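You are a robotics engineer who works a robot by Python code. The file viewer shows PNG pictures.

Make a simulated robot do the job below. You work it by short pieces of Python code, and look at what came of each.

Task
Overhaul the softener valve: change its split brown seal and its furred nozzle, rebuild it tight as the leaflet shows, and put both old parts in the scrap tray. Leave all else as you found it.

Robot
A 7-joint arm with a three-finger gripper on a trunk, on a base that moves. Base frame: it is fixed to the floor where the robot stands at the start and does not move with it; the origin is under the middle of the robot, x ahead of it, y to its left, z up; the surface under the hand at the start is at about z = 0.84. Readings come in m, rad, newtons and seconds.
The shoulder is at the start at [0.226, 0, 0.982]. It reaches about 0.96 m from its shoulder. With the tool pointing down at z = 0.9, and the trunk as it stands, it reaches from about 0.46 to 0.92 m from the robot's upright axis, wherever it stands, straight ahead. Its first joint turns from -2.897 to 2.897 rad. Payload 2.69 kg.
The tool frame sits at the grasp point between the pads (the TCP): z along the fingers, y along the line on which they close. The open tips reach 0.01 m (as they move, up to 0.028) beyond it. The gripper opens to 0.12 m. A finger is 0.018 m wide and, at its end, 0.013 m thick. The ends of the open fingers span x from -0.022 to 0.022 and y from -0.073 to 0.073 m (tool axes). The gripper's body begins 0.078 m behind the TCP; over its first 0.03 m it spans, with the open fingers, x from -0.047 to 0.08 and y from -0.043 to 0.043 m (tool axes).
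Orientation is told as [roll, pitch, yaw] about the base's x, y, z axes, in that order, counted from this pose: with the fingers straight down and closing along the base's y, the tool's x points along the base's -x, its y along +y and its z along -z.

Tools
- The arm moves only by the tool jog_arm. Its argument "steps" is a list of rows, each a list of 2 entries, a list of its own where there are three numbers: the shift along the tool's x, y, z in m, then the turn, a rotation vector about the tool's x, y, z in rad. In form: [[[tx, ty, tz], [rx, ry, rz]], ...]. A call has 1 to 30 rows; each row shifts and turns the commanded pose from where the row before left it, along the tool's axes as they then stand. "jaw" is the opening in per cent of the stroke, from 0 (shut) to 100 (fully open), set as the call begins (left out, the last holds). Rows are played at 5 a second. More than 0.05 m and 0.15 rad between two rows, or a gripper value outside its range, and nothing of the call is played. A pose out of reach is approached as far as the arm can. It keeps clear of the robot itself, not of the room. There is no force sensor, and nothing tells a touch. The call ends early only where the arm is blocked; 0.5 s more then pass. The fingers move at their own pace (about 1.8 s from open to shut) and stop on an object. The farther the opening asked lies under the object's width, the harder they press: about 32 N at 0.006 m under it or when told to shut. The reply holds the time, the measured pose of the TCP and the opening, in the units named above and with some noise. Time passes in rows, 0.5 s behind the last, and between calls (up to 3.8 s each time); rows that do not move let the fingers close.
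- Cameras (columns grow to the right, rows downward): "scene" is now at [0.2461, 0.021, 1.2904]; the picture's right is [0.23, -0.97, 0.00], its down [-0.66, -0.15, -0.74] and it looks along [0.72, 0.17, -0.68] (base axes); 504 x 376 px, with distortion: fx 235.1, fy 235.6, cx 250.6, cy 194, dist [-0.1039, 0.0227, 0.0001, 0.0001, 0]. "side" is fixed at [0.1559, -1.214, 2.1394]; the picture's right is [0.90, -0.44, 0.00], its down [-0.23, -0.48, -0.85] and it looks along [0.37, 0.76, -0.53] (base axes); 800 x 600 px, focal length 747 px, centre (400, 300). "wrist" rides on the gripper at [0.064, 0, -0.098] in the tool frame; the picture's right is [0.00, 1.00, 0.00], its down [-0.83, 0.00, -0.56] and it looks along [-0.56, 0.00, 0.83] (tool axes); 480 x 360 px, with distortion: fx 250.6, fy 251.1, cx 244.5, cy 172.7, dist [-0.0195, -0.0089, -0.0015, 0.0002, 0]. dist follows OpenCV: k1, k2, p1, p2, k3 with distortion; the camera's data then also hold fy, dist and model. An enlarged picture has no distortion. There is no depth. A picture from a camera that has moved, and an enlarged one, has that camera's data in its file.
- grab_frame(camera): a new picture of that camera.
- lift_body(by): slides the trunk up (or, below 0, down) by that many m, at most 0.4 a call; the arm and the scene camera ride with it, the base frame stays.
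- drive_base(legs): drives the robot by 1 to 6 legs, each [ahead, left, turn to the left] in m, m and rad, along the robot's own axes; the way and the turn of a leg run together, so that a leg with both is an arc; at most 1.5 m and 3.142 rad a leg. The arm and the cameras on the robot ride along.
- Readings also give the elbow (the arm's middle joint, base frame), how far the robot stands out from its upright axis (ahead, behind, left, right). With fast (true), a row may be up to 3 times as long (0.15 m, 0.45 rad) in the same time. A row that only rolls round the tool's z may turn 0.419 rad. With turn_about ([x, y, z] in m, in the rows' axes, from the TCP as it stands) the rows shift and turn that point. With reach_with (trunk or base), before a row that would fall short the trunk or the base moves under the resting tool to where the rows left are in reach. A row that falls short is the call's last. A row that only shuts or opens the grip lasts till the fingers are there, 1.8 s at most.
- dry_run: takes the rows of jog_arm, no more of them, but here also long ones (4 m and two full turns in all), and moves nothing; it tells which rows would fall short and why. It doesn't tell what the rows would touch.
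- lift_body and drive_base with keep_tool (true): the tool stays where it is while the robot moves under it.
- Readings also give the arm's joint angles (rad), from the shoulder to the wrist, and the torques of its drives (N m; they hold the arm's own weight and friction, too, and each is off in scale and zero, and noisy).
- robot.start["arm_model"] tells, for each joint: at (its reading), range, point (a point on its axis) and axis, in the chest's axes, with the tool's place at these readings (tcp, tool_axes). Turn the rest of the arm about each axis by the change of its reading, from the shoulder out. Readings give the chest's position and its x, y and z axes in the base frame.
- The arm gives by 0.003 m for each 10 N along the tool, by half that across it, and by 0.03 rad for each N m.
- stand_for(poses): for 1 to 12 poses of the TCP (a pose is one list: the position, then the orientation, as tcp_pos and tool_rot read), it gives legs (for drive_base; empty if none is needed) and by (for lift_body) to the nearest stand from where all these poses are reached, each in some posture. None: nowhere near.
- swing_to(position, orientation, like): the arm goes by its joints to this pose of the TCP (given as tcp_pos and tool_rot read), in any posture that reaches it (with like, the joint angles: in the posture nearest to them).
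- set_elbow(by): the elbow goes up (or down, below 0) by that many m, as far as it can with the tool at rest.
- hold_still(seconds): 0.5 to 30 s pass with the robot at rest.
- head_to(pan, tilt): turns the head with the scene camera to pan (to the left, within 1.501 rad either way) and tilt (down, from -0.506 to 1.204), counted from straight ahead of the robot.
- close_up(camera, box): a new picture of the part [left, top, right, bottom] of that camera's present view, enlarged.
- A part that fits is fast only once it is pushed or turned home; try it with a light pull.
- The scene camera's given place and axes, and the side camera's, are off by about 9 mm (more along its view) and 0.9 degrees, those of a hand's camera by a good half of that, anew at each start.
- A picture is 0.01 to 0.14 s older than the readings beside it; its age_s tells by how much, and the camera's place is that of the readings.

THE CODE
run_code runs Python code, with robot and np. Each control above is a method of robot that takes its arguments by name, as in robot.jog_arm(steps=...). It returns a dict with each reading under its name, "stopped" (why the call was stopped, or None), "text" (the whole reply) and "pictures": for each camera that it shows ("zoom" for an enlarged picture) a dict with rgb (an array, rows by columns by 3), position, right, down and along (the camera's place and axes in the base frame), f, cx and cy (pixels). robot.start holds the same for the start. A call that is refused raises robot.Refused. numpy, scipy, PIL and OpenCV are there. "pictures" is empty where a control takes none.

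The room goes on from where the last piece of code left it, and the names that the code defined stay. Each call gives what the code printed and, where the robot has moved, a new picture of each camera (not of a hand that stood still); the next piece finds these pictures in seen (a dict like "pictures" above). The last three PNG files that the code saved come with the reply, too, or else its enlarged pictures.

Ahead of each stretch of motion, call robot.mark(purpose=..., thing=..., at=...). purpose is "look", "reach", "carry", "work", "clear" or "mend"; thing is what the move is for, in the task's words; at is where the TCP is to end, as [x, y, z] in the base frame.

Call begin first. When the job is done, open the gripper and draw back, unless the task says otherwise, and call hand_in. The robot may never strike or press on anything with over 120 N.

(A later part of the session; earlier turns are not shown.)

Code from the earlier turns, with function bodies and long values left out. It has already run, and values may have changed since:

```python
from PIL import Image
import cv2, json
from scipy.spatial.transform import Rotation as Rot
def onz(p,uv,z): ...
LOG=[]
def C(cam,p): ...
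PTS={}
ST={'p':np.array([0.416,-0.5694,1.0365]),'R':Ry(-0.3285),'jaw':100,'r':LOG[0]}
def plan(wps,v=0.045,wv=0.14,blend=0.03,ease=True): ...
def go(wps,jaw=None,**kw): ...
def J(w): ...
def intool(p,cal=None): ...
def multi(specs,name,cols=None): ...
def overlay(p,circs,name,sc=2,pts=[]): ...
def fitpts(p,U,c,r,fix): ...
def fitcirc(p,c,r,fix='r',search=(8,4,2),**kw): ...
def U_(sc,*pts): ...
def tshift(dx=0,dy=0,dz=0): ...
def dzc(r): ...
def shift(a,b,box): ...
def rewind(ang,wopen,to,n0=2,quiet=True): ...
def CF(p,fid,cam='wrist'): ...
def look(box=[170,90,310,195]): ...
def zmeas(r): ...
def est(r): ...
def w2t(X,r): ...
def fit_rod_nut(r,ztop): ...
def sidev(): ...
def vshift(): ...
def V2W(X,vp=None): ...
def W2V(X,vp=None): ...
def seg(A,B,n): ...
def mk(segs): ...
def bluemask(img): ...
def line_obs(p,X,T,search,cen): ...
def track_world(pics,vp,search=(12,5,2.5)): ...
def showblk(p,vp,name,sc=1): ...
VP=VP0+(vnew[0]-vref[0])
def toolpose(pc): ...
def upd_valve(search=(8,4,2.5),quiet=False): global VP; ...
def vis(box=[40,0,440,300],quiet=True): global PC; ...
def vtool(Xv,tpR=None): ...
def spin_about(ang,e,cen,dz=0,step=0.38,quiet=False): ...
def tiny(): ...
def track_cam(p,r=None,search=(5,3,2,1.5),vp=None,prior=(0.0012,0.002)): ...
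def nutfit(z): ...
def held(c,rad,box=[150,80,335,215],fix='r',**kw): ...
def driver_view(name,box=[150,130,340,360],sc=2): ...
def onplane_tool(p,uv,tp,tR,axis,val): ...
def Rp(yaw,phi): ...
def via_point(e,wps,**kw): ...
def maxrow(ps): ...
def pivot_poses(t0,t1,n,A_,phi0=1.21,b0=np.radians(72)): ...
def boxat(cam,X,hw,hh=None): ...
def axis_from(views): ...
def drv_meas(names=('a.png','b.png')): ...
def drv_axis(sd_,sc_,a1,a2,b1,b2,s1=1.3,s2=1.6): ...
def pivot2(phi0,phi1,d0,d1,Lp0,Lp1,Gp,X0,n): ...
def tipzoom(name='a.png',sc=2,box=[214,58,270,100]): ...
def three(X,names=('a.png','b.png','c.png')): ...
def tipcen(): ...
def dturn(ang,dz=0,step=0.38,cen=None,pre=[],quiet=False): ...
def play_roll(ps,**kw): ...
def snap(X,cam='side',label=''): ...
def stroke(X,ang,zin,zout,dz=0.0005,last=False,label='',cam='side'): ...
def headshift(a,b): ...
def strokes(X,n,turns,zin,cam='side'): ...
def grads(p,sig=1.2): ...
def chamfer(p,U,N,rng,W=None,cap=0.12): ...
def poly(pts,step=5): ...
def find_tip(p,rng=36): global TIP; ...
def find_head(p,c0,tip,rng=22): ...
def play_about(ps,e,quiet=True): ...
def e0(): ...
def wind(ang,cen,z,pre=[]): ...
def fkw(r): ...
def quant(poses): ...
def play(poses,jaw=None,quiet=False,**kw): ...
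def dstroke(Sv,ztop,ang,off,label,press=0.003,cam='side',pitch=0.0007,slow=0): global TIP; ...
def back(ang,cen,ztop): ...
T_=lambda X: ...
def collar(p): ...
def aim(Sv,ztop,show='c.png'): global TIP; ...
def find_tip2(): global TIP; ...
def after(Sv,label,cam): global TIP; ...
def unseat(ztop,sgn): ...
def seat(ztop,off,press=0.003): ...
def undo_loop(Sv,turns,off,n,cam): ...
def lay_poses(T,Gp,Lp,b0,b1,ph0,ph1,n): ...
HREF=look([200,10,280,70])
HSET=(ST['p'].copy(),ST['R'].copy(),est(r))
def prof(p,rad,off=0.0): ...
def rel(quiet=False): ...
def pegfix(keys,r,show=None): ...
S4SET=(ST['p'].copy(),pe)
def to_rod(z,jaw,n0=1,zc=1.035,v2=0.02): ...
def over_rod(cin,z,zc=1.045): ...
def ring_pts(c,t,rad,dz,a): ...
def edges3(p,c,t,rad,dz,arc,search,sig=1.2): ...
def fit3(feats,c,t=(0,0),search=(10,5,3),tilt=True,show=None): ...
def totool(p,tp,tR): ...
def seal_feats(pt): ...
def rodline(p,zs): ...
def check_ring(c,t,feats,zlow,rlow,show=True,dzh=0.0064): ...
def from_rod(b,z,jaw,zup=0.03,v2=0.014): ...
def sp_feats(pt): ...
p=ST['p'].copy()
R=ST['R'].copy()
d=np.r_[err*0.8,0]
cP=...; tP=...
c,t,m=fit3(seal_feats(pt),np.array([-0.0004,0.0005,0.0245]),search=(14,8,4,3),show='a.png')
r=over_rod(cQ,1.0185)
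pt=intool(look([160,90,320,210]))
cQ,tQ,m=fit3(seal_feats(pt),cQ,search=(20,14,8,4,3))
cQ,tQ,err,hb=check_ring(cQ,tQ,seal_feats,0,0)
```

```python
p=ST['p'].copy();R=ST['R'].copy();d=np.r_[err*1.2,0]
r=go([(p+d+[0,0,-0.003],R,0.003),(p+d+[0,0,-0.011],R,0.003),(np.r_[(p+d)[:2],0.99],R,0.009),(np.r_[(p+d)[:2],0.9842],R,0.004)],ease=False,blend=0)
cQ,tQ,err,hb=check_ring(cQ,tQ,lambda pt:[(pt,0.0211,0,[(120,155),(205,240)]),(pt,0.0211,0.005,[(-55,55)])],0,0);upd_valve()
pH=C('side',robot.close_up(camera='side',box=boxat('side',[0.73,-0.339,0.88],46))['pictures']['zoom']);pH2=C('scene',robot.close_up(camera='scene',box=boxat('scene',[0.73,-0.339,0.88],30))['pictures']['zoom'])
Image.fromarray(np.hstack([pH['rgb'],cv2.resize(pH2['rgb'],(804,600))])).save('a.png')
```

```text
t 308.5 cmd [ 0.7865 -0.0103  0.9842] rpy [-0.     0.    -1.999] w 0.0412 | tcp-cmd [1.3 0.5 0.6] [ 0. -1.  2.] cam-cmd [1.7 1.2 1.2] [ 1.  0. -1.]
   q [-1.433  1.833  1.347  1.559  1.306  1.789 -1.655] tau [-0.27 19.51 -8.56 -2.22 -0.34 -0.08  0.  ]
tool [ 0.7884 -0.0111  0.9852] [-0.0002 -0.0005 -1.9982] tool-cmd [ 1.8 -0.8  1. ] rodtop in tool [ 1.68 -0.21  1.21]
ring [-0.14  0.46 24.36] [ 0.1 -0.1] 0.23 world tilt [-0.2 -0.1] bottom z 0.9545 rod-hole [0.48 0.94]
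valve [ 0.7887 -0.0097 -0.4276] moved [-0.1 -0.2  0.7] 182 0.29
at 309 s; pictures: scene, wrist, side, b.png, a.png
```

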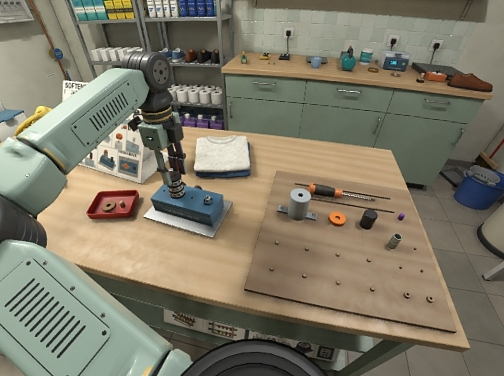

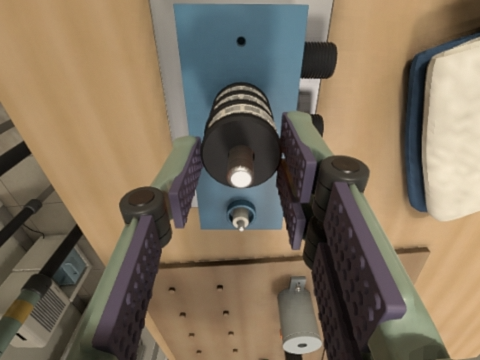

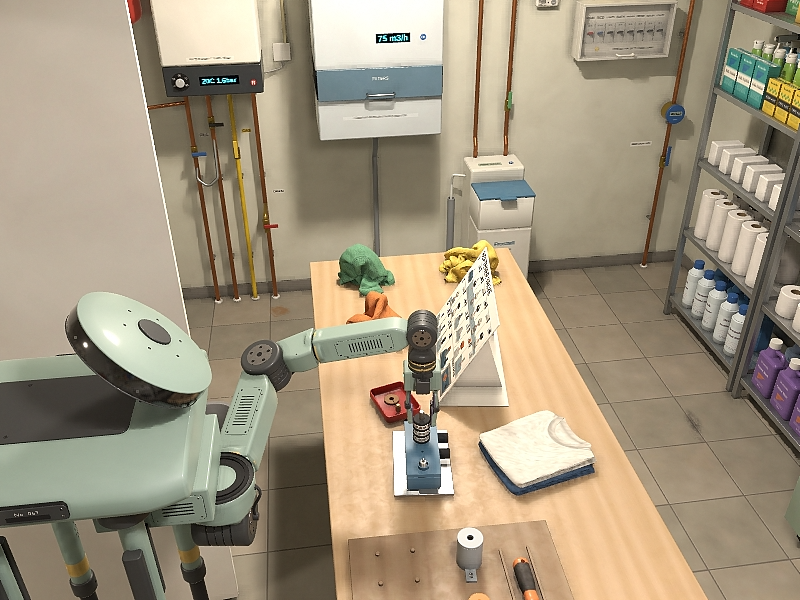

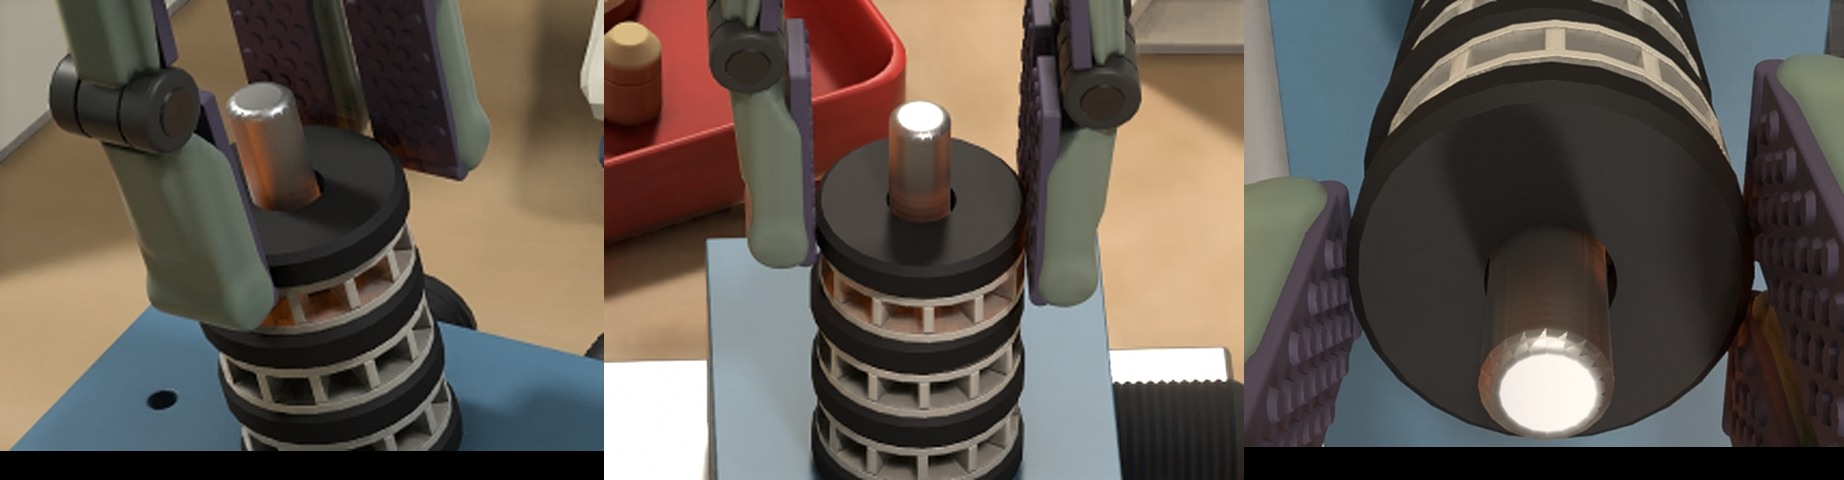

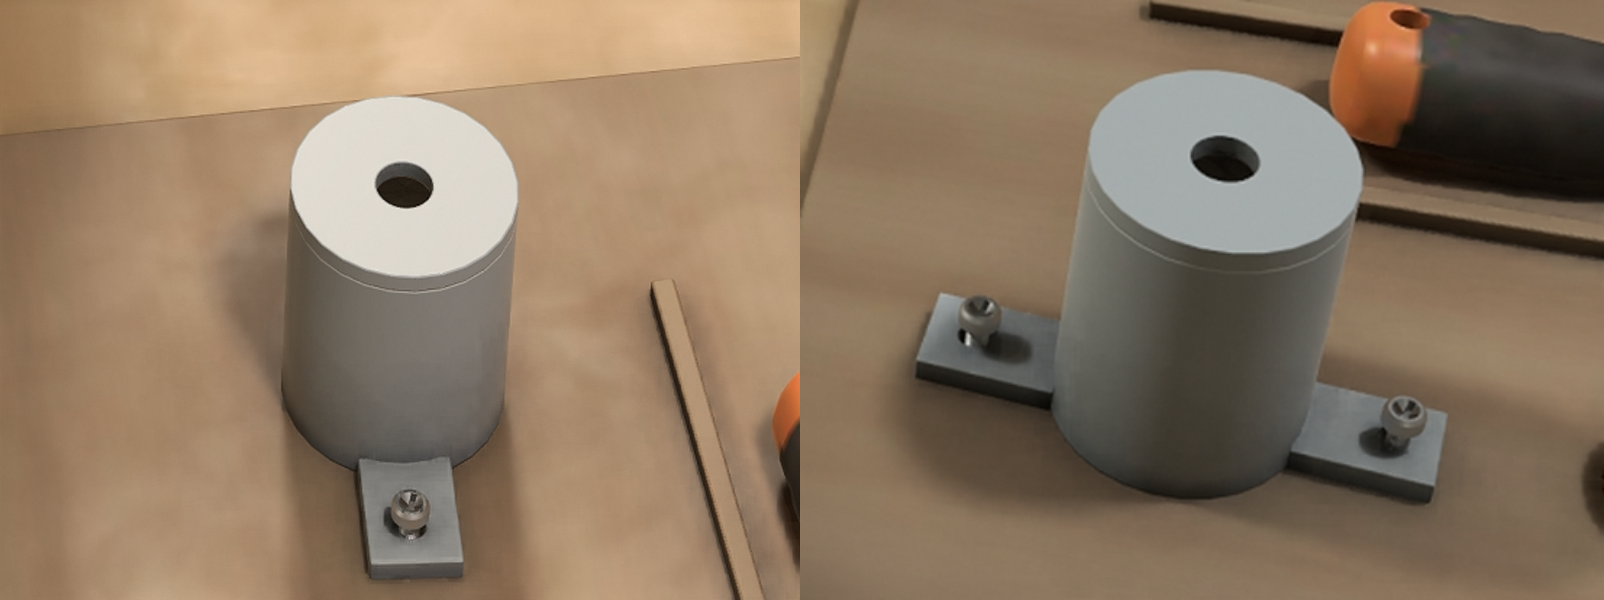

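```python
robot.mark(purpose='reach',thing='grey housing',at=[0.730,-0.338,0.92])
p=ST['p'].copy();R=ST['R'].copy();b=HSET[0][:2].copy();d=b-p[:2];d/=np.linalg.norm(d)
r=play([(p,R)]+plan([(p+[0,0,0.018],R,0.012),(np.r_[p[:2]+d*0.003,1.025],R,0.025),(np.r_[p[:2]+d*0.08,1.03],R),(np.r_[b-d*0.01,0.995],R),(np.r_[b,0.965],R,0.03),(np.r_[b,0.9195],R,0.016)],blend=0.02),jaw=J(0.066))
def h_feats(pt): return [(pt,0.0264,0,[(125,235),(-35,35)]),(pt,0.00675,0,[(0,360)])]
pt=intool(look([130,110,360,282]));cH2,tH,m=fit3(h_feats(pt),np.array([0.0006,0.0003,0.001]),search=(16,8,4,3),show='a.png');print(cH2*1000,np.degrees(tH),m,est(r)[0])
_=multi([('side',boxat('side',[VP[0],VP[1],0.94],33),0.9),('wrist',[200,10,280,70],1.5)],'b.png')
```

```text
t 312.5 cmd [ 0.7285 -0.3384  0.9195] rpy [-0.     0.    -1.999] w 0.0663 | tcp-cmd [ 1.8  0.4 -0.6] [ 0. -1.  2.] cam-cmd [ 1.2  0.  -0.9] [1. 0. 0.]
   q [-0.902  1.89   1.503  1.82   1.246  1.559 -2.398] tau [-0.48 17.43 -9.17 -2.96 -0.15 -0.18  0.  ]
[-0.1523  0.24   -0.7678] [-0.0159 -0.7743] 0.28 [ 0.73   -0.3382  0.9188]
at 313 s; pictures: scene, wrist, side, a.png, b.png
```

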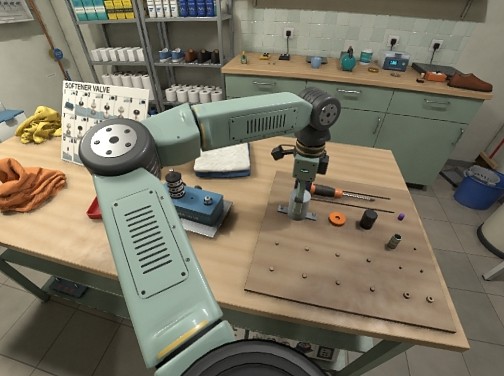

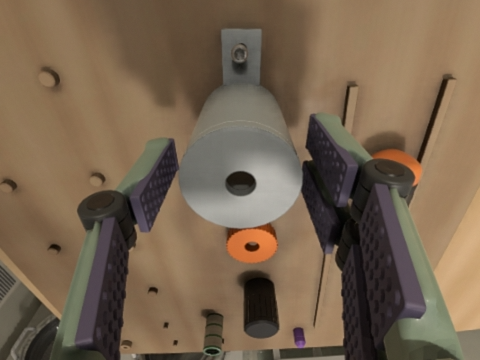

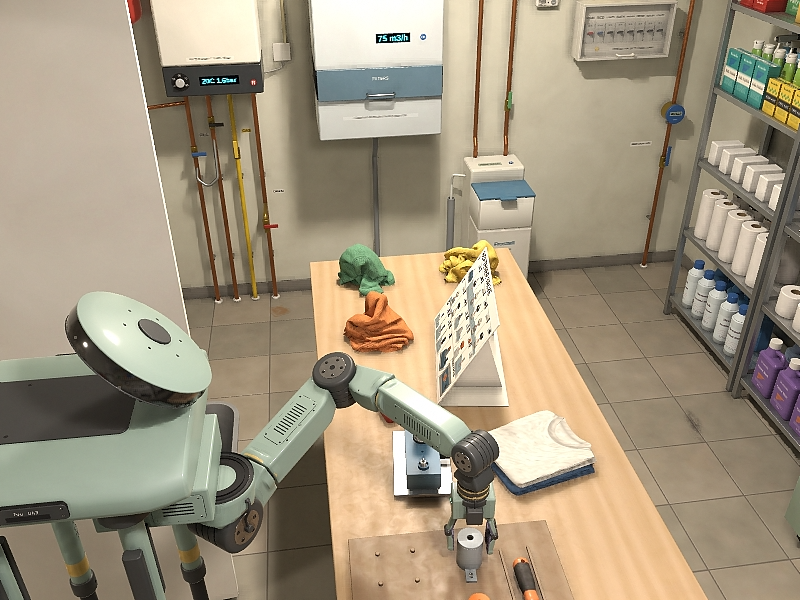

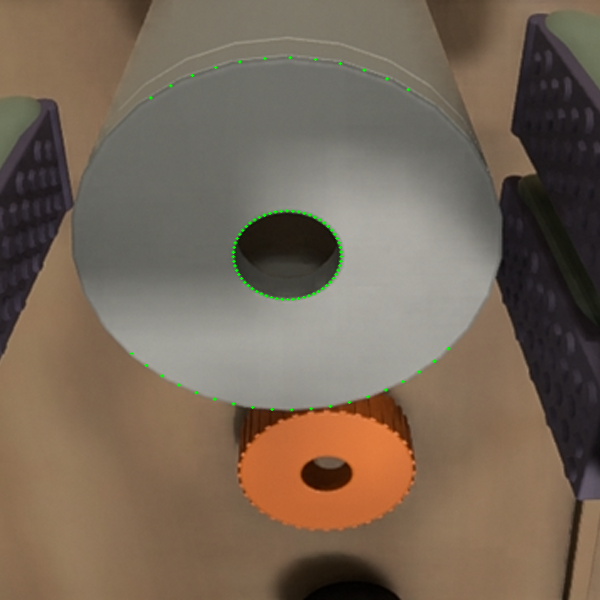

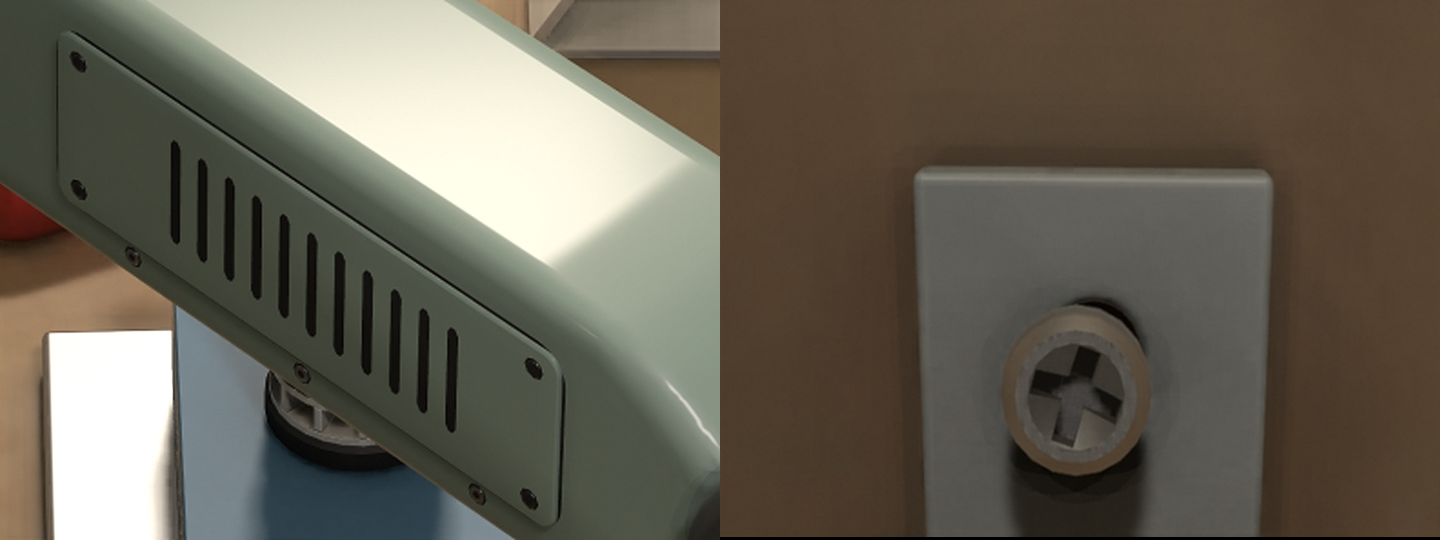

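```python
r=play([(ST['p'].copy(),ST['R'])]*2,jaw=J(0.047))
pt=intool(look([130,110,360,282]));cH2,tH,m=fit3(h_feats(pt),cH2,search=(8,4,3));print(cH2*1000,np.degrees(tH),m)
robot.mark(purpose='carry',thing='grey housing',at=[VP[0],VP[1],0.971])
p=ST['p'].copy();R=ST['R'].copy();b=np.array([0.7868,-0.0098])
r=go([(p+[0,0,0.012],R,0.006),(p+[0,0,0.05],R,0.025),(np.r_[p[:2]+[0.004,0.04],1.03],R),(np.r_[b+[-0.02,-0.11],1.072],R),(np.r_[b,1.074],R,0.03),(np.r_[b,1.041],R,0.012)],blend=0.012)
upd_valve();tp,tR=rel()
pt=intool(look([130,110,360,282]));cH2,tH,m=fit3(h_feats(pt),cH2,search=(8,4,3));print(cH2*1000,np.degrees(tH),m)
pS,pD=multi([('scene',boxat('scene',[VP[0],VP[1],0.95],38,38),1.6),('side',boxat('side',[VP[0],VP[1],0.95],44,44),1.1)],'b.png')
pw=look([180,0,300,90]);Image.fromarray(pw['rgb']).resize((960,720),Image.LANCZOS).save('a.png')
```

```text
t 313.7 cmd [ 0.7285 -0.3384  0.9195] rpy [-0.     0.    -1.999] w 0.0524 | tcp-cmd [ 1.7  0.3 -0.4] [ 0. -1.  2.] cam-cmd [ 1.2 -0.1 -0.6] [ 0. -1.  0.]
   q [-0.902  1.89   1.501  1.82   1.246  1.559 -2.398] tau [-0.54 17.16 -9.12 -3.36 -0.17 -0.02 -0.09]
[ 0.1912  0.8246 -1.3434] [ 0.0823 -1.0339] 0.38
t 317.6 cmd [ 0.7867 -0.0098  1.041 ] rpy [-0.     0.    -1.999] w 0.0524 | tcp-cmd [ 3.8  0.  -0.9] [ 0. -1.  2.] cam-cmd [ 2.9  0.6 -0.1] [ 1. -1. -1.]
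   q [-1.398  1.899  1.286  1.457  1.264  1.876 -1.625] tau [-0.67 19.54 -8.61 -2.69 -0.15 -0.26 -0.1 ]
valve [ 0.7887 -0.0098 -0.4281] moved [ 0.  -0.  -0.5] 206 0.4
tool [ 0.7891 -0.0105  1.0396] [ 0.0004  0.0004 -1.9991] tool-cmd [ 2.4 -0.7 -1.4] rodtop in tool [ 0.52 -0.68 55.64]
[-0.1218  0.8352 -0.9884] [ 0.0703 -0.5629] 0.22
at 318 s; pictures: scene, wrist, side, b.png, a.png
```

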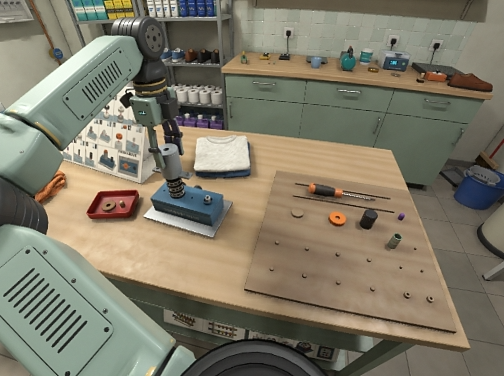

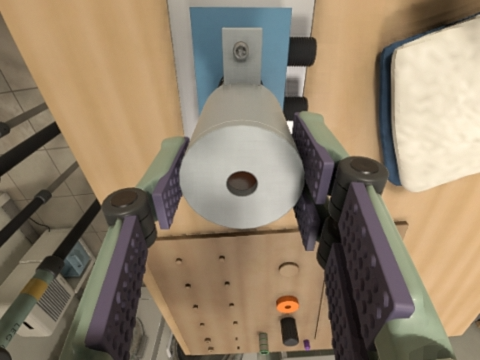

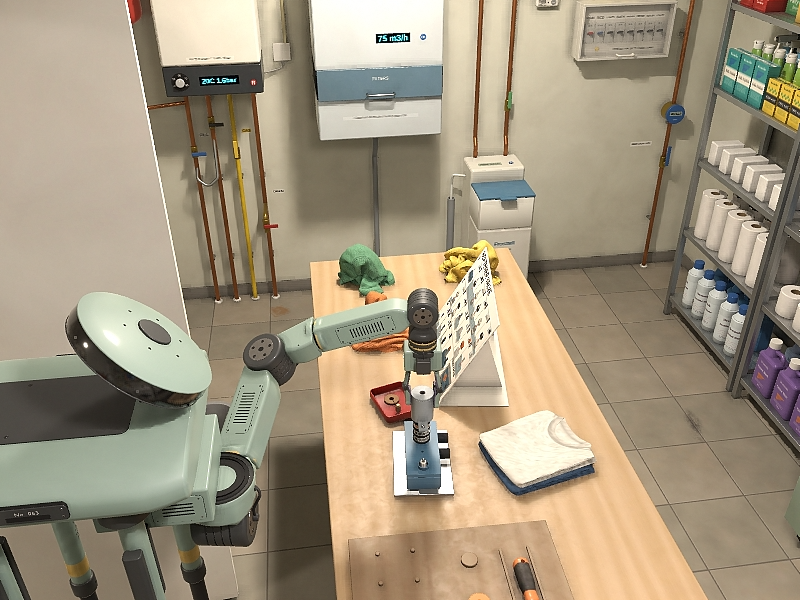

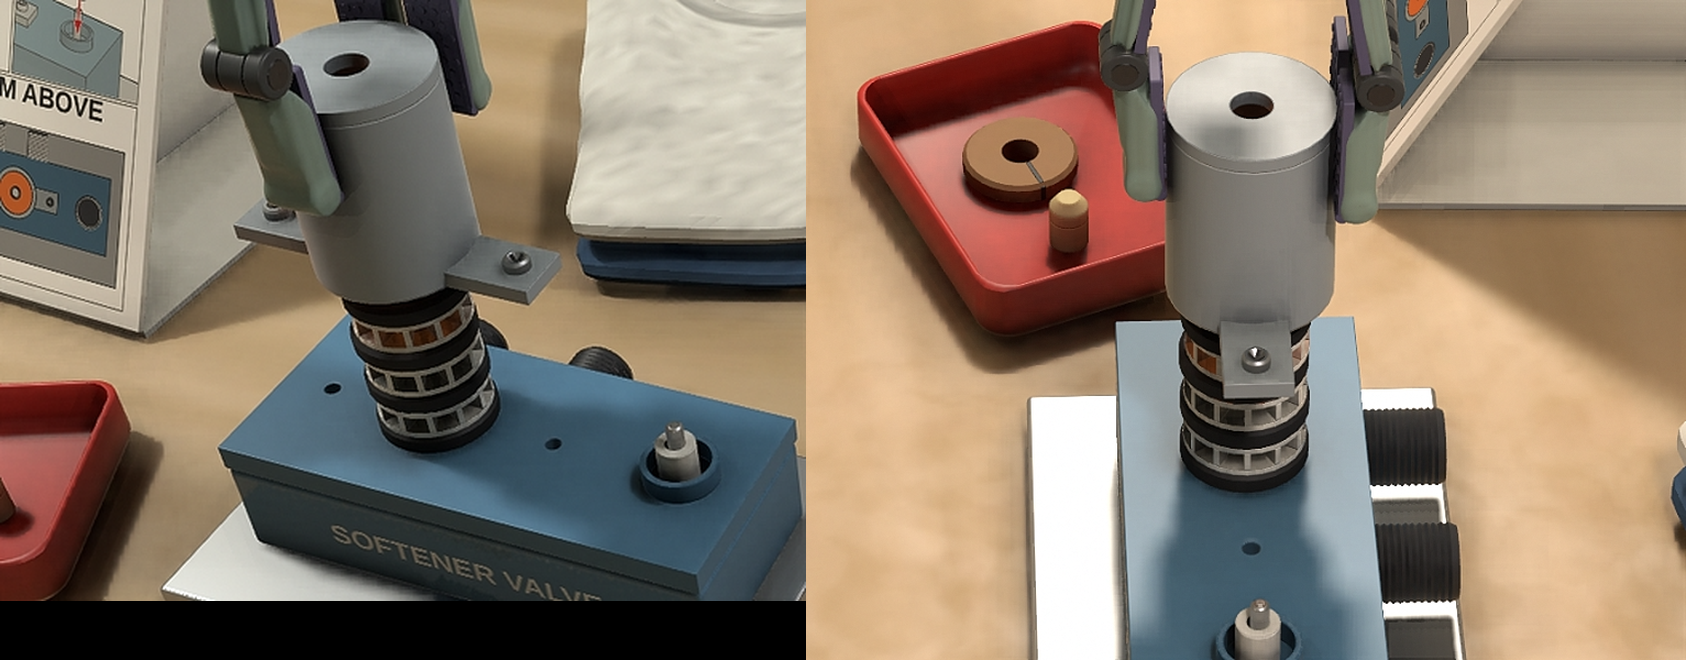

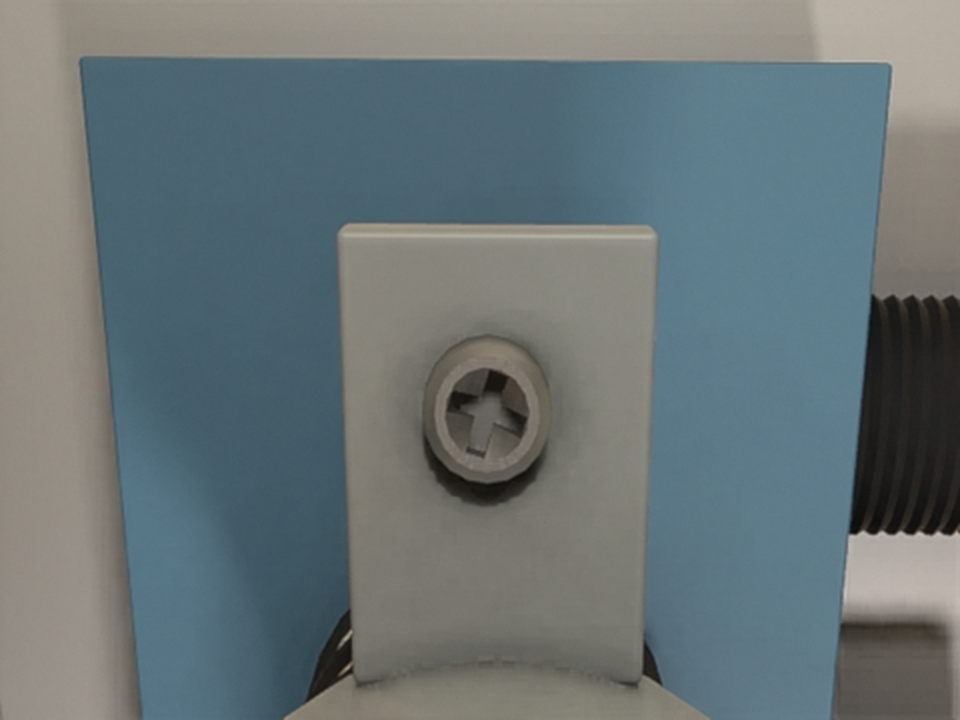

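```python
p=tshift(-0.0001,-0.0007,0);R=ST['R'].copy()
r=go([(p+[0,0,-0.004],R,0.003),(p+[0,0,-0.013],R,0.004),(np.r_[p[:2],0.9925],R,0.008)],ease=False,blend=0)
upd_valve();tp,tR=rel()
pt=intool(look([130,110,360,282]));cH3,tH,m=fit3([(pt,0.0264,0,[(125,235),(-35,35)])],cH2,search=(8,4,3),tilt=False);print(cH3*1000,np.degrees(tH),m)
pS,pD,pw=multi([('scene',boxat('scene',[VP[0],VP[1],0.94],38,38),1.3),('side',boxat('side',[VP[0],VP[1],0.94],44,44),0.9),('wrist',[202,152,282,212],1.3)],'b.png')
```

```text
t 319.7 cmd [ 0.7861 -0.0095  0.9925] rpy [-0.     0.    -1.999] w 0.0524 | tcp-cmd [2.3 0.1 0.4] [ 0. -1.  2.] cam-cmd [2.3 0.1 0. ] [-1. -0.  1.]
   q [-1.428  1.836  1.332  1.543  1.306  1.808 -1.651] tau [-0.47 19.71 -9.13 -1.73 -0.23 -0.18 -0.08]
valve [ 0.7888 -0.0097 -0.428 ] moved [0.  0.  0.1] 187 0.38
tool [ 0.7883 -0.0101  0.9921] [ 0.0003 -0.0008 -1.997 ] tool-cmd [ 2.2 -0.6 -0.5] rodtop in tool [0.59 0.27 8.06]
[ 0.9925  0.7895 -2.1934] [-0.0001 -0.    ] 0.45
at 320 s; pictures: scene, wrist, side, b.png
```

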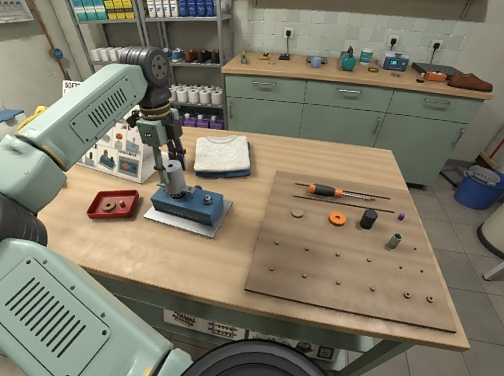

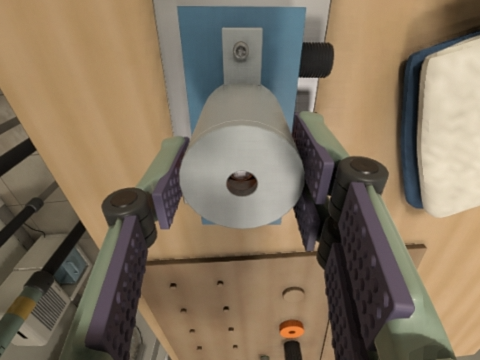

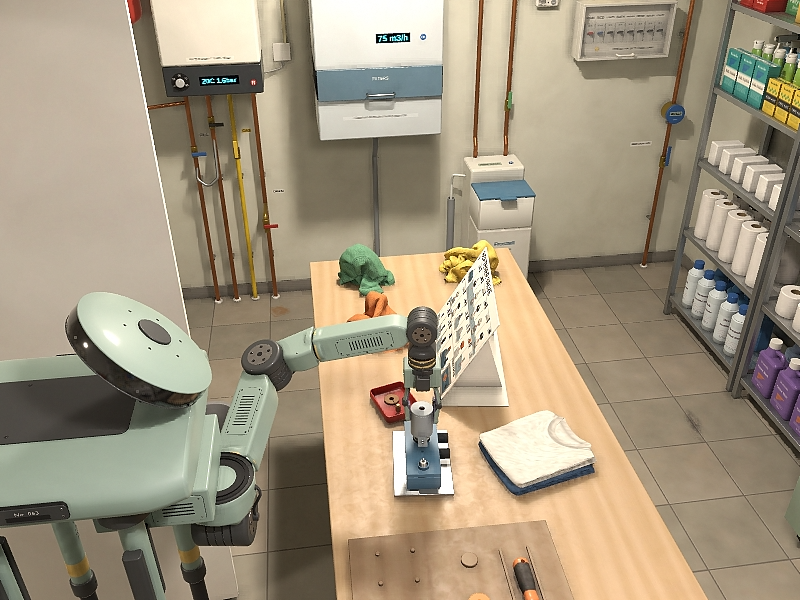

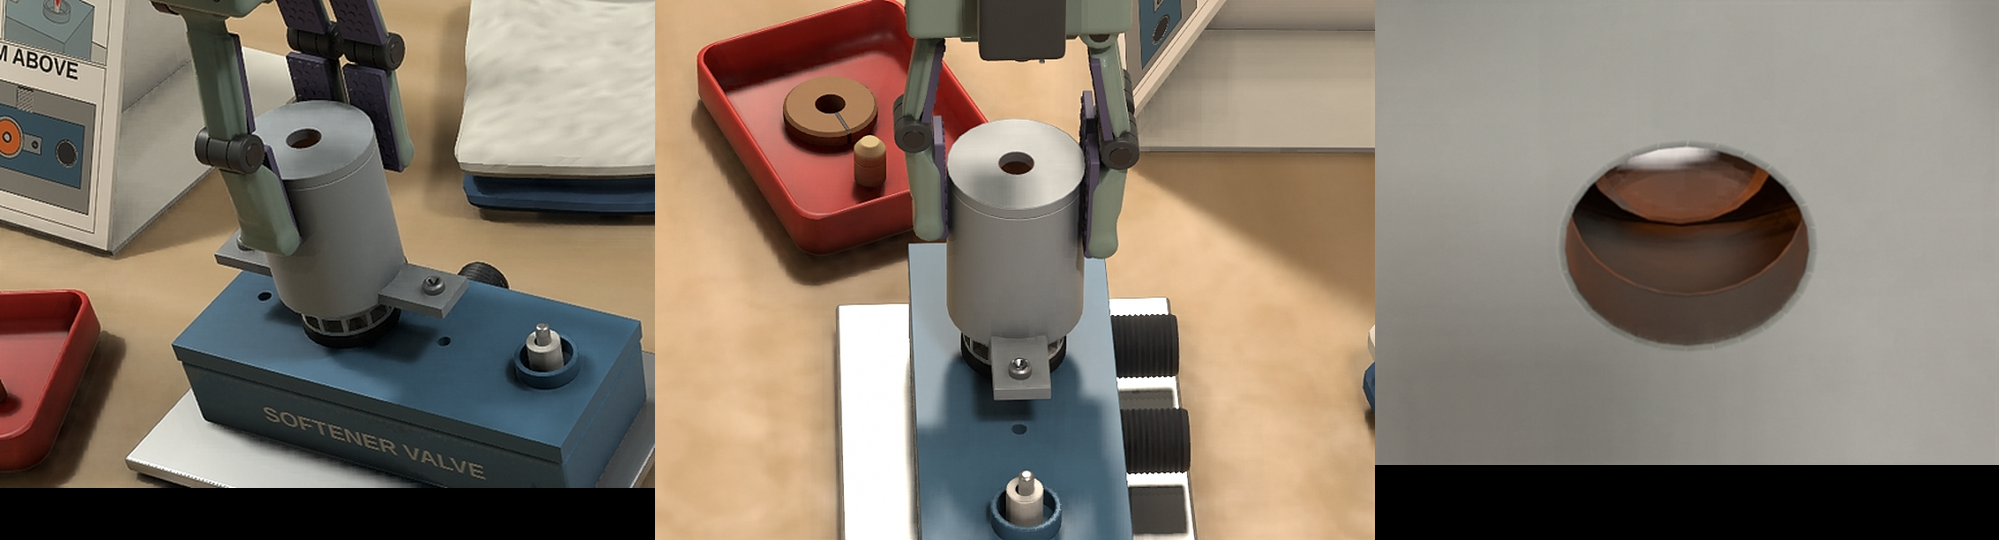

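```python
dz=0.9921-0.9695
A_=V2W([0,-0.045,0.8985]);B_=V2W([0,0.045,0.8985])
pDa=C('side',robot.close_up(camera='side',box=boxat('side',A_+[0,0,0.015],20))['pictures']['zoom'])
pSa=C('scene',robot.close_up(camera='scene',box=boxat('scene',A_+[0,0,0.015],21))['pictures']['zoom'])
pSb=C('scene',robot.close_up(camera='scene',box=boxat('scene',B_+[0,0,0.015],21))['pictures']['zoom'])
res={}
for nm,p,X in (('A side',pDa,A_),('A scene',pSa,A_),('B scene',pSb,B_)):
    c,r_,e=fitcirc(p,X,0.0023,'z',search=(10,6,3));res[nm]=c;print('hole',nm,W2V(c)*1000,r_,e)
hd=np.array([0,0,0.9088+dz-0.8985])
ims=[overlay(p,[(res[k],0.0023),(res[k]+hd,0.0032),(res[k]+hd-[0,0,0.0035],0.00425)],None,s,pts=[res[k]+V2W([sx*0.01075,sy,0])-V2W([0,0,0])+[0,0,0.006+dz] for sx in(-1,1)]) for p,k,s,sy in((pDa,'A side',1.25,-0.010),(pSa,'A scene',2,-0.010),(pSb,'B scene',2,0.010))]
Image.fromarray(np.hstack([im[:750,200:800] for im in ims])).save('a.png')
pw=totool(C('wrist',look([200,10,280,70])),np.zeros(3),np.eye(3));pw=intool(pw)
cB_=vtool([0,0.045,0.9088+dz],(tp,tR));c,r_,e=fitcirc(pw,cB_,0.0033,'z',search=(14,8,3));print('screw B vs hole (tool)',cB_*1000,c*1000,r_,e)
overlay(pw,[(c,r_)],'b.png',1.5,pts=[vtool([sx*0.01075,0.0575,0.9045+dz],(tp,tR)) for sx in (-1,1)])
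```

```text
hole A side [ -0.3324 -44.9234 898.5   ] 0.0028158350183038992 0.069
hole A scene [ -0.3636 -44.5947 898.5   ] 0.002808367323060137 0.065
hole B scene [  0.264   45.6101 898.5   ] 0.002837815715928939 0.073
screw B vs hole (tool) [45.626   0.3349 60.6283] [45.4981 -0.0346 60.6283] 0.003512397260885739 0.085
at 320 s; pictures: a.png, b.png
```

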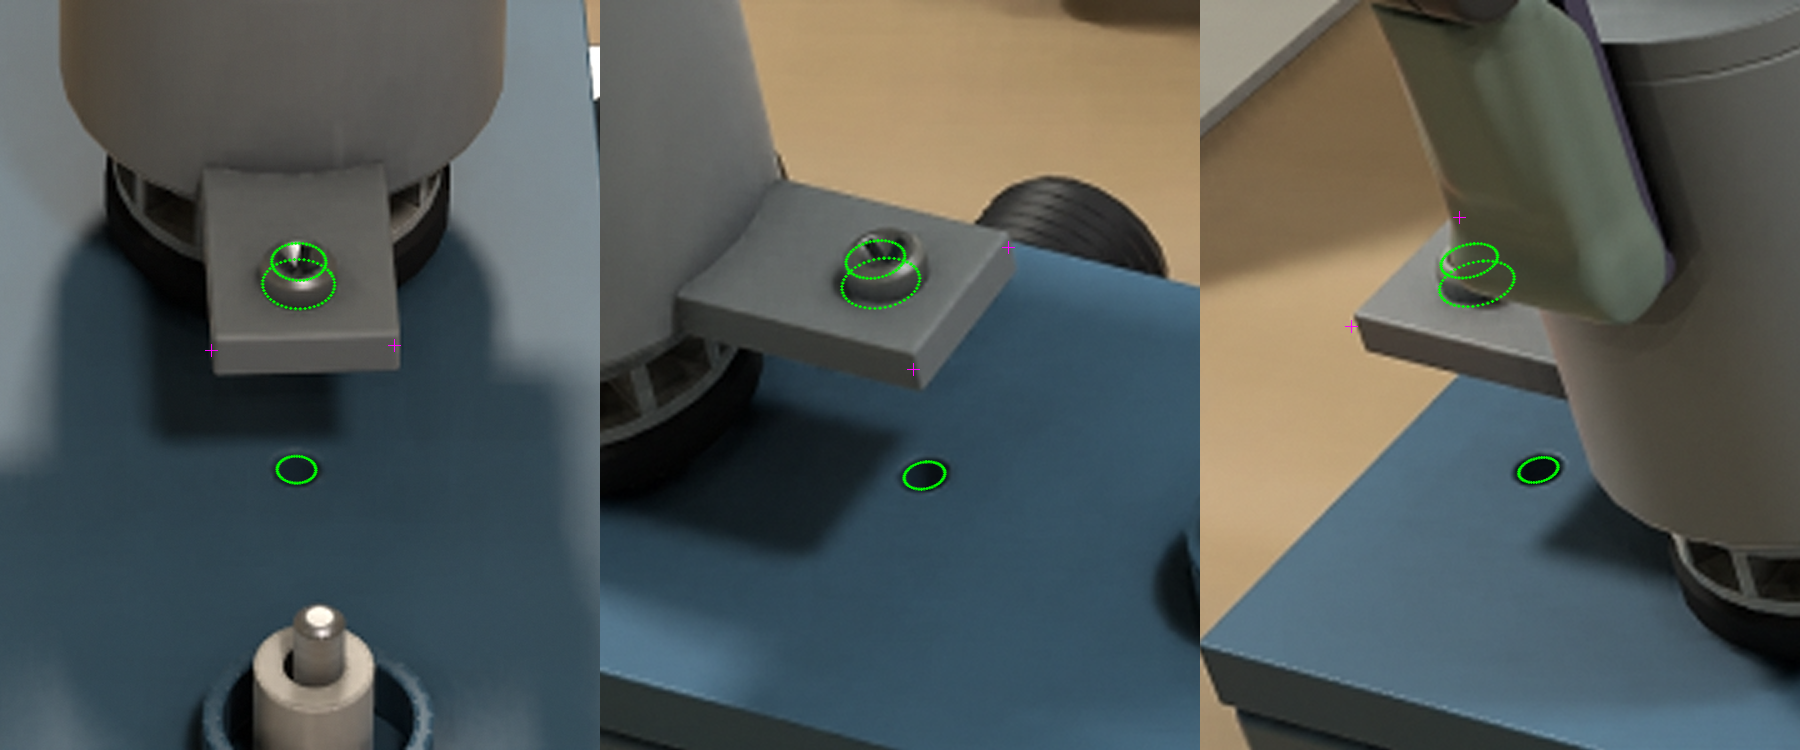

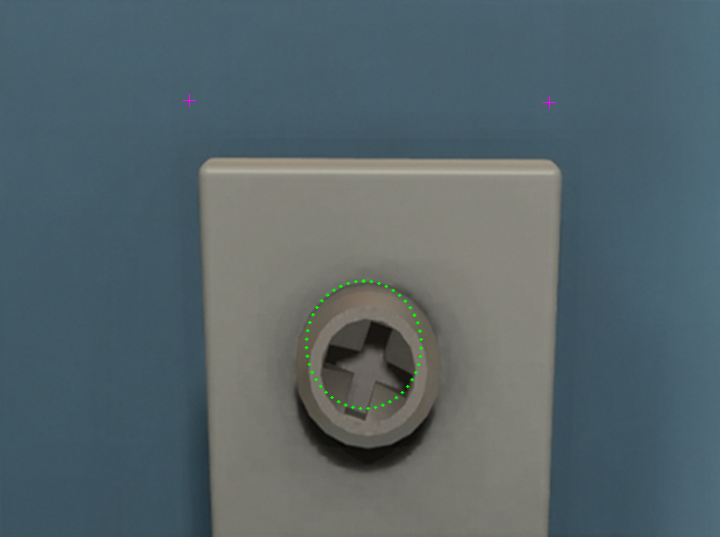

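```python
outs=[]
for rr in LOG[-22:]:
    if 'wrist' in rr['pictures'] and np.linalg.norm(rr['cmd'][0][:2]-VP[:2])<0.006 and rr['cmd'][0][2]<1.03 and 0.03<rr['cmd'][0][2] and rr is not LOG[-1]:
        try:
            pc,e,n,m=track_cam(C('wrist',rr['pictures']['wrist']));c,r_,e_=fitcirc(pc,B_,0.0028,'zr',search=(3,2,1.5),sig=0.6);outs.append(W2V(c));print(n,m,W2V(c)*1000,e_)
        except Exception as ex: print(ex)
hB=V2W(np.median(outs,0));tp,tR=vis();hBt=tR.T@(hB-tp);print('hole B in tool',hBt*1000)
pw=intool(look([200,10,280,70]))
c0=onz(pw,U_(1.5,(368,377))[0],0.0607);c,r_,e=fitcirc(pw,c0,0.0034,'z',search=(4,3,2),arc=[(100,260)]);print('screw B',c0*1000,c*1000,r_)
print('tab end centre',onz(pw,U_(1.5,(380,172))[0],0.065)*1000)
tiny()
```

```text
numpy/_core/fromnumeric.py:3860: RuntimeWarning: Mean of empty slice.
  return _methods._mean(a, axis=axis, dtype=dtype,
numpy/_core/_methods.py:144: RuntimeWarning: invalid value encountered in scalar divide
  ret = ret.dtype.type(ret / rcount)
Traceback (most recent call last):
  File "code144", line 7, in <module>
    hB=V2W(np.median(outs,0));tp,tR=vis();hBt=tR.T@(hB-tp);print('hole B in tool',hBt*1000)
  File "code47", line 6, in V2W
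    return np.stack([vp[0]+c*X[...,0]-s*X[...,1],vp[1]+s*X[...,0]+c*X[...,1],X[...,2]],-1)
                             ~^^^^^^^
IndexError: too many indices for array: array is 0-dimensional, but 1 were indexed
at 320 s; pictures: none, as the robot has not moved
```

```python
p0=intool(robot.grab_frame(camera='wrist')['pictures']['wrist'])
for u,dep,rx,ry in (((241.0,41.0),0.0867,1.68,-0.21),((240.5,44.5),0.0765,0.31,-0.44),((241.5,46.5),0.0671,0.48,-0.19),((241.3,46.5),0.0781,-0.6,-0.53)):
    print(onz(p0,np.array(u),dep)*1000-[rx,ry,0])
tp,tR=vis();print('hole B vis',vtool([0,0.045,0.8985],(tp,tR))*1000)
pw=intool(look([200,10,280,70]))
c0=onz(pw,U_(1.5,(368,377))[0],0.0607);c,r_,e=fitcirc(pw,c0,0.0034,'z',search=(4,3,2),arc=[(100,260)]);print('screw B',c0*1000,c*1000,r_)
print('tab end centre',onz(pw,U_(1.5,(380,172))[0],0.065)*1000)
ph=intool(HREF);print('at pick: screw',onz(ph,np.array([246,248.]),0.9712-0.9116)*1000,'tab end',onz(ph,np.array([247.5,118.]),0.9712-0.9045)*1000)
tiny()
```

```text
[44.9183  0.4196 86.7   ]
[45.3912  0.4021 76.5   ]
[45.2043  0.7785 67.1   ]
[45.0475  0.9563 78.1   ]
hole B vis [45.6572  0.3294 93.5901]
screw B [43.7288  0.2373 60.7   ] [44.0754  0.2146 60.7   ] 0.0036319372329571397
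tab end centre [54.4509  0.9912 65.    ]
at pick: screw [44.1359  0.3219 59.6   ] tab end [54.0729  0.4674 66.7   ]
at 320 s; pictures: z.png
```

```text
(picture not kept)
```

```python
Rn=ST['R']@Rot.from_rotvec([0,0,0.007]).as_matrix();p=tshift(0.0004,0.0,0)
r=go([(p+[0,0,-0.005],Rn,0.003),(np.r_[p[:2],0.9765],Rn,0.004)],ease=False,blend=0)
def hcheck():
    upd_valve();tp,tR=rel();dz=tp[2]-0.9695
    pw=intool(look([200,10,280,70]));c,r_,e=fitcirc(pw,np.array([0.044,0.0002,0.0607]),0.0036,'zr',search=(8,4,2),arc=[(100,260)])
    print('screw B',np.round(c*1000,2),'minus where it was in its hole',np.round((c-vtool([0,0.04414,0.91],(tp,tR)))[:2]*1000-[0,0.52],2))
    pDa=C('side',robot.close_up(camera='side',box=boxat('side',A_+[0,0,0.01],20))['pictures']['zoom'])
    pSa=C('scene',robot.close_up(camera='scene',box=boxat('scene',A_+[0,0,0.01],21))['pictures']['zoom'])
    hd=np.array([0,0,0.9088+dz-0.8985])
    ims=[overlay(p,[(res[k]+hd,0.0032)],None,s) for p,k,s in((pDa,'A side',1.25),(pSa,'A scene',2))]
    Image.fromarray(np.hstack([im[60:660,200:800] for im in ims]+[cv2.resize(overlay(pw,[(c,r_)],None,2)[:,120:840],(600,600))])).save('a.png')
hcheck()
```

```text
t 321.0 cmd [ 0.7863 -0.0092  0.9765] rpy [-0.     0.    -2.006] w 0.0524 | tcp-cmd [ 1.5  0.2 -0.8] [ 2. -1. -2.] cam-cmd [2.5 0.8 0.3] [ 1.  1. -0.]
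   q [-1.443  1.859  1.391  1.567  1.279  1.745 -1.637] tau [-0.85 19.45 -9.   -2.44 -0.15 -0.18 -0.03]
valve [ 0.7887 -0.0098 -0.4278] moved [-0.  -0.1  0.2] 177 0.28
tool [ 0.7883 -0.0099  0.9773] [-0.0011 -0.001  -2.0054] tool-cmd [ 2.1 -0.8  0.8] rodtop in tool [ 0.31  0.26 -6.68]
screw B [43.3  -0.02 60.7 ] minus where it was in its hole [-1.23 -0.58]
at 321 s; pictures: scene, wrist, side, a.png
```

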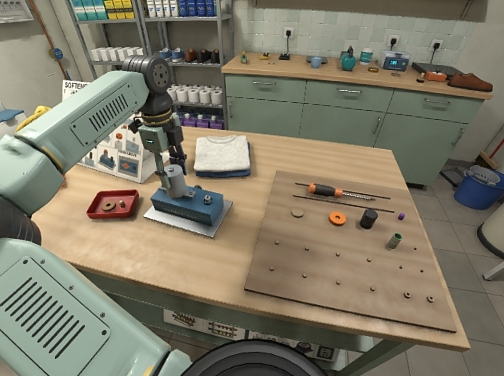

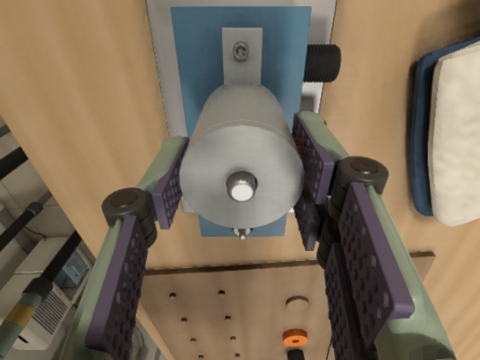

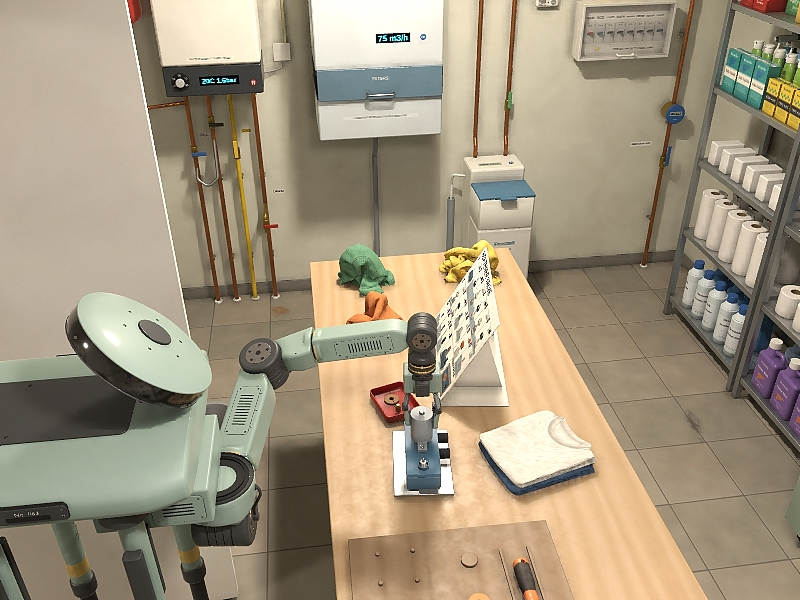

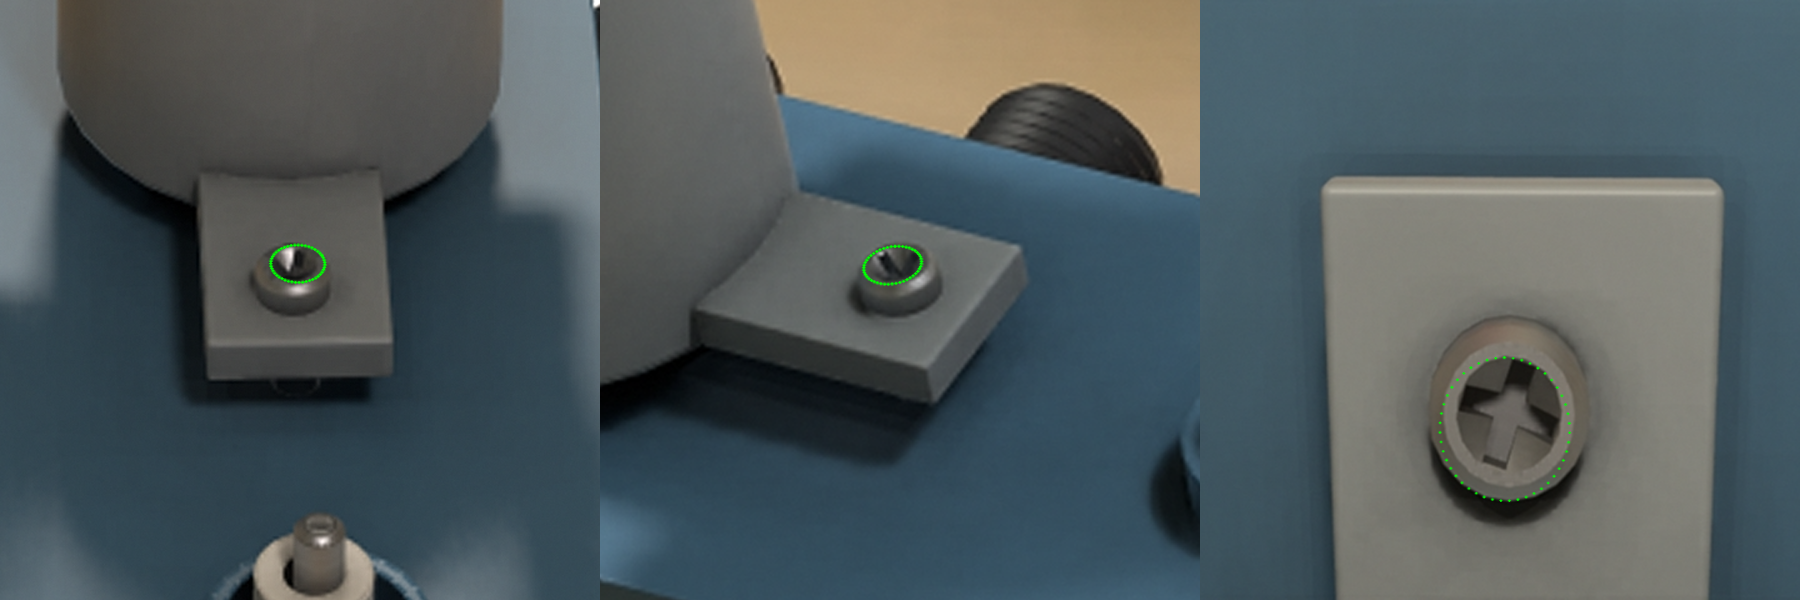

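```python
p=tshift(0.0003,0.0004,0);R=ST['R'].copy()
r=go([(p+[0,0,-0.0015],R,0.0015),(np.r_[p[:2],0.9685],R,0.002)],ease=False,blend=0)
hcheck()
_=multi([('scene',boxat('scene',V2W([0,0.0,0.915]),32),1.6),('side',boxat('side',V2W([0,-0.02,0.915]),36),1.0)],'b.png')
```

```text
t 322.2 cmd [ 0.7866 -0.0091  0.9685] rpy [-0.     0.    -2.006] w 0.0524 | tcp-cmd [2.6 1.5 1.3] [ 2. -1. -2.] cam-cmd [1.5 2.  1. ] [-0.  1. -1.]
   q [-1.447  1.85   1.4    1.576  1.288  1.735 -1.639] tau [-0.27 19.83 -8.22 -2.33 -0.17 -0.2  -0.11]
valve [ 0.7887 -0.0097 -0.4277] moved [0.  0.  0.1] 172 0.27
tool [ 0.7883 -0.0091  0.9694] [-0.0007 -0.0021 -2.0055] tool-cmd [1.7 0.  0.9] rodtop in tool [ -0.43   0.61 -14.55]
screw B [43.58 -0.21 60.7 ] minus where it was in its hole [-0.27 -1.08]
at 322 s; pictures: scene, wrist, side, a.png, b.png
```

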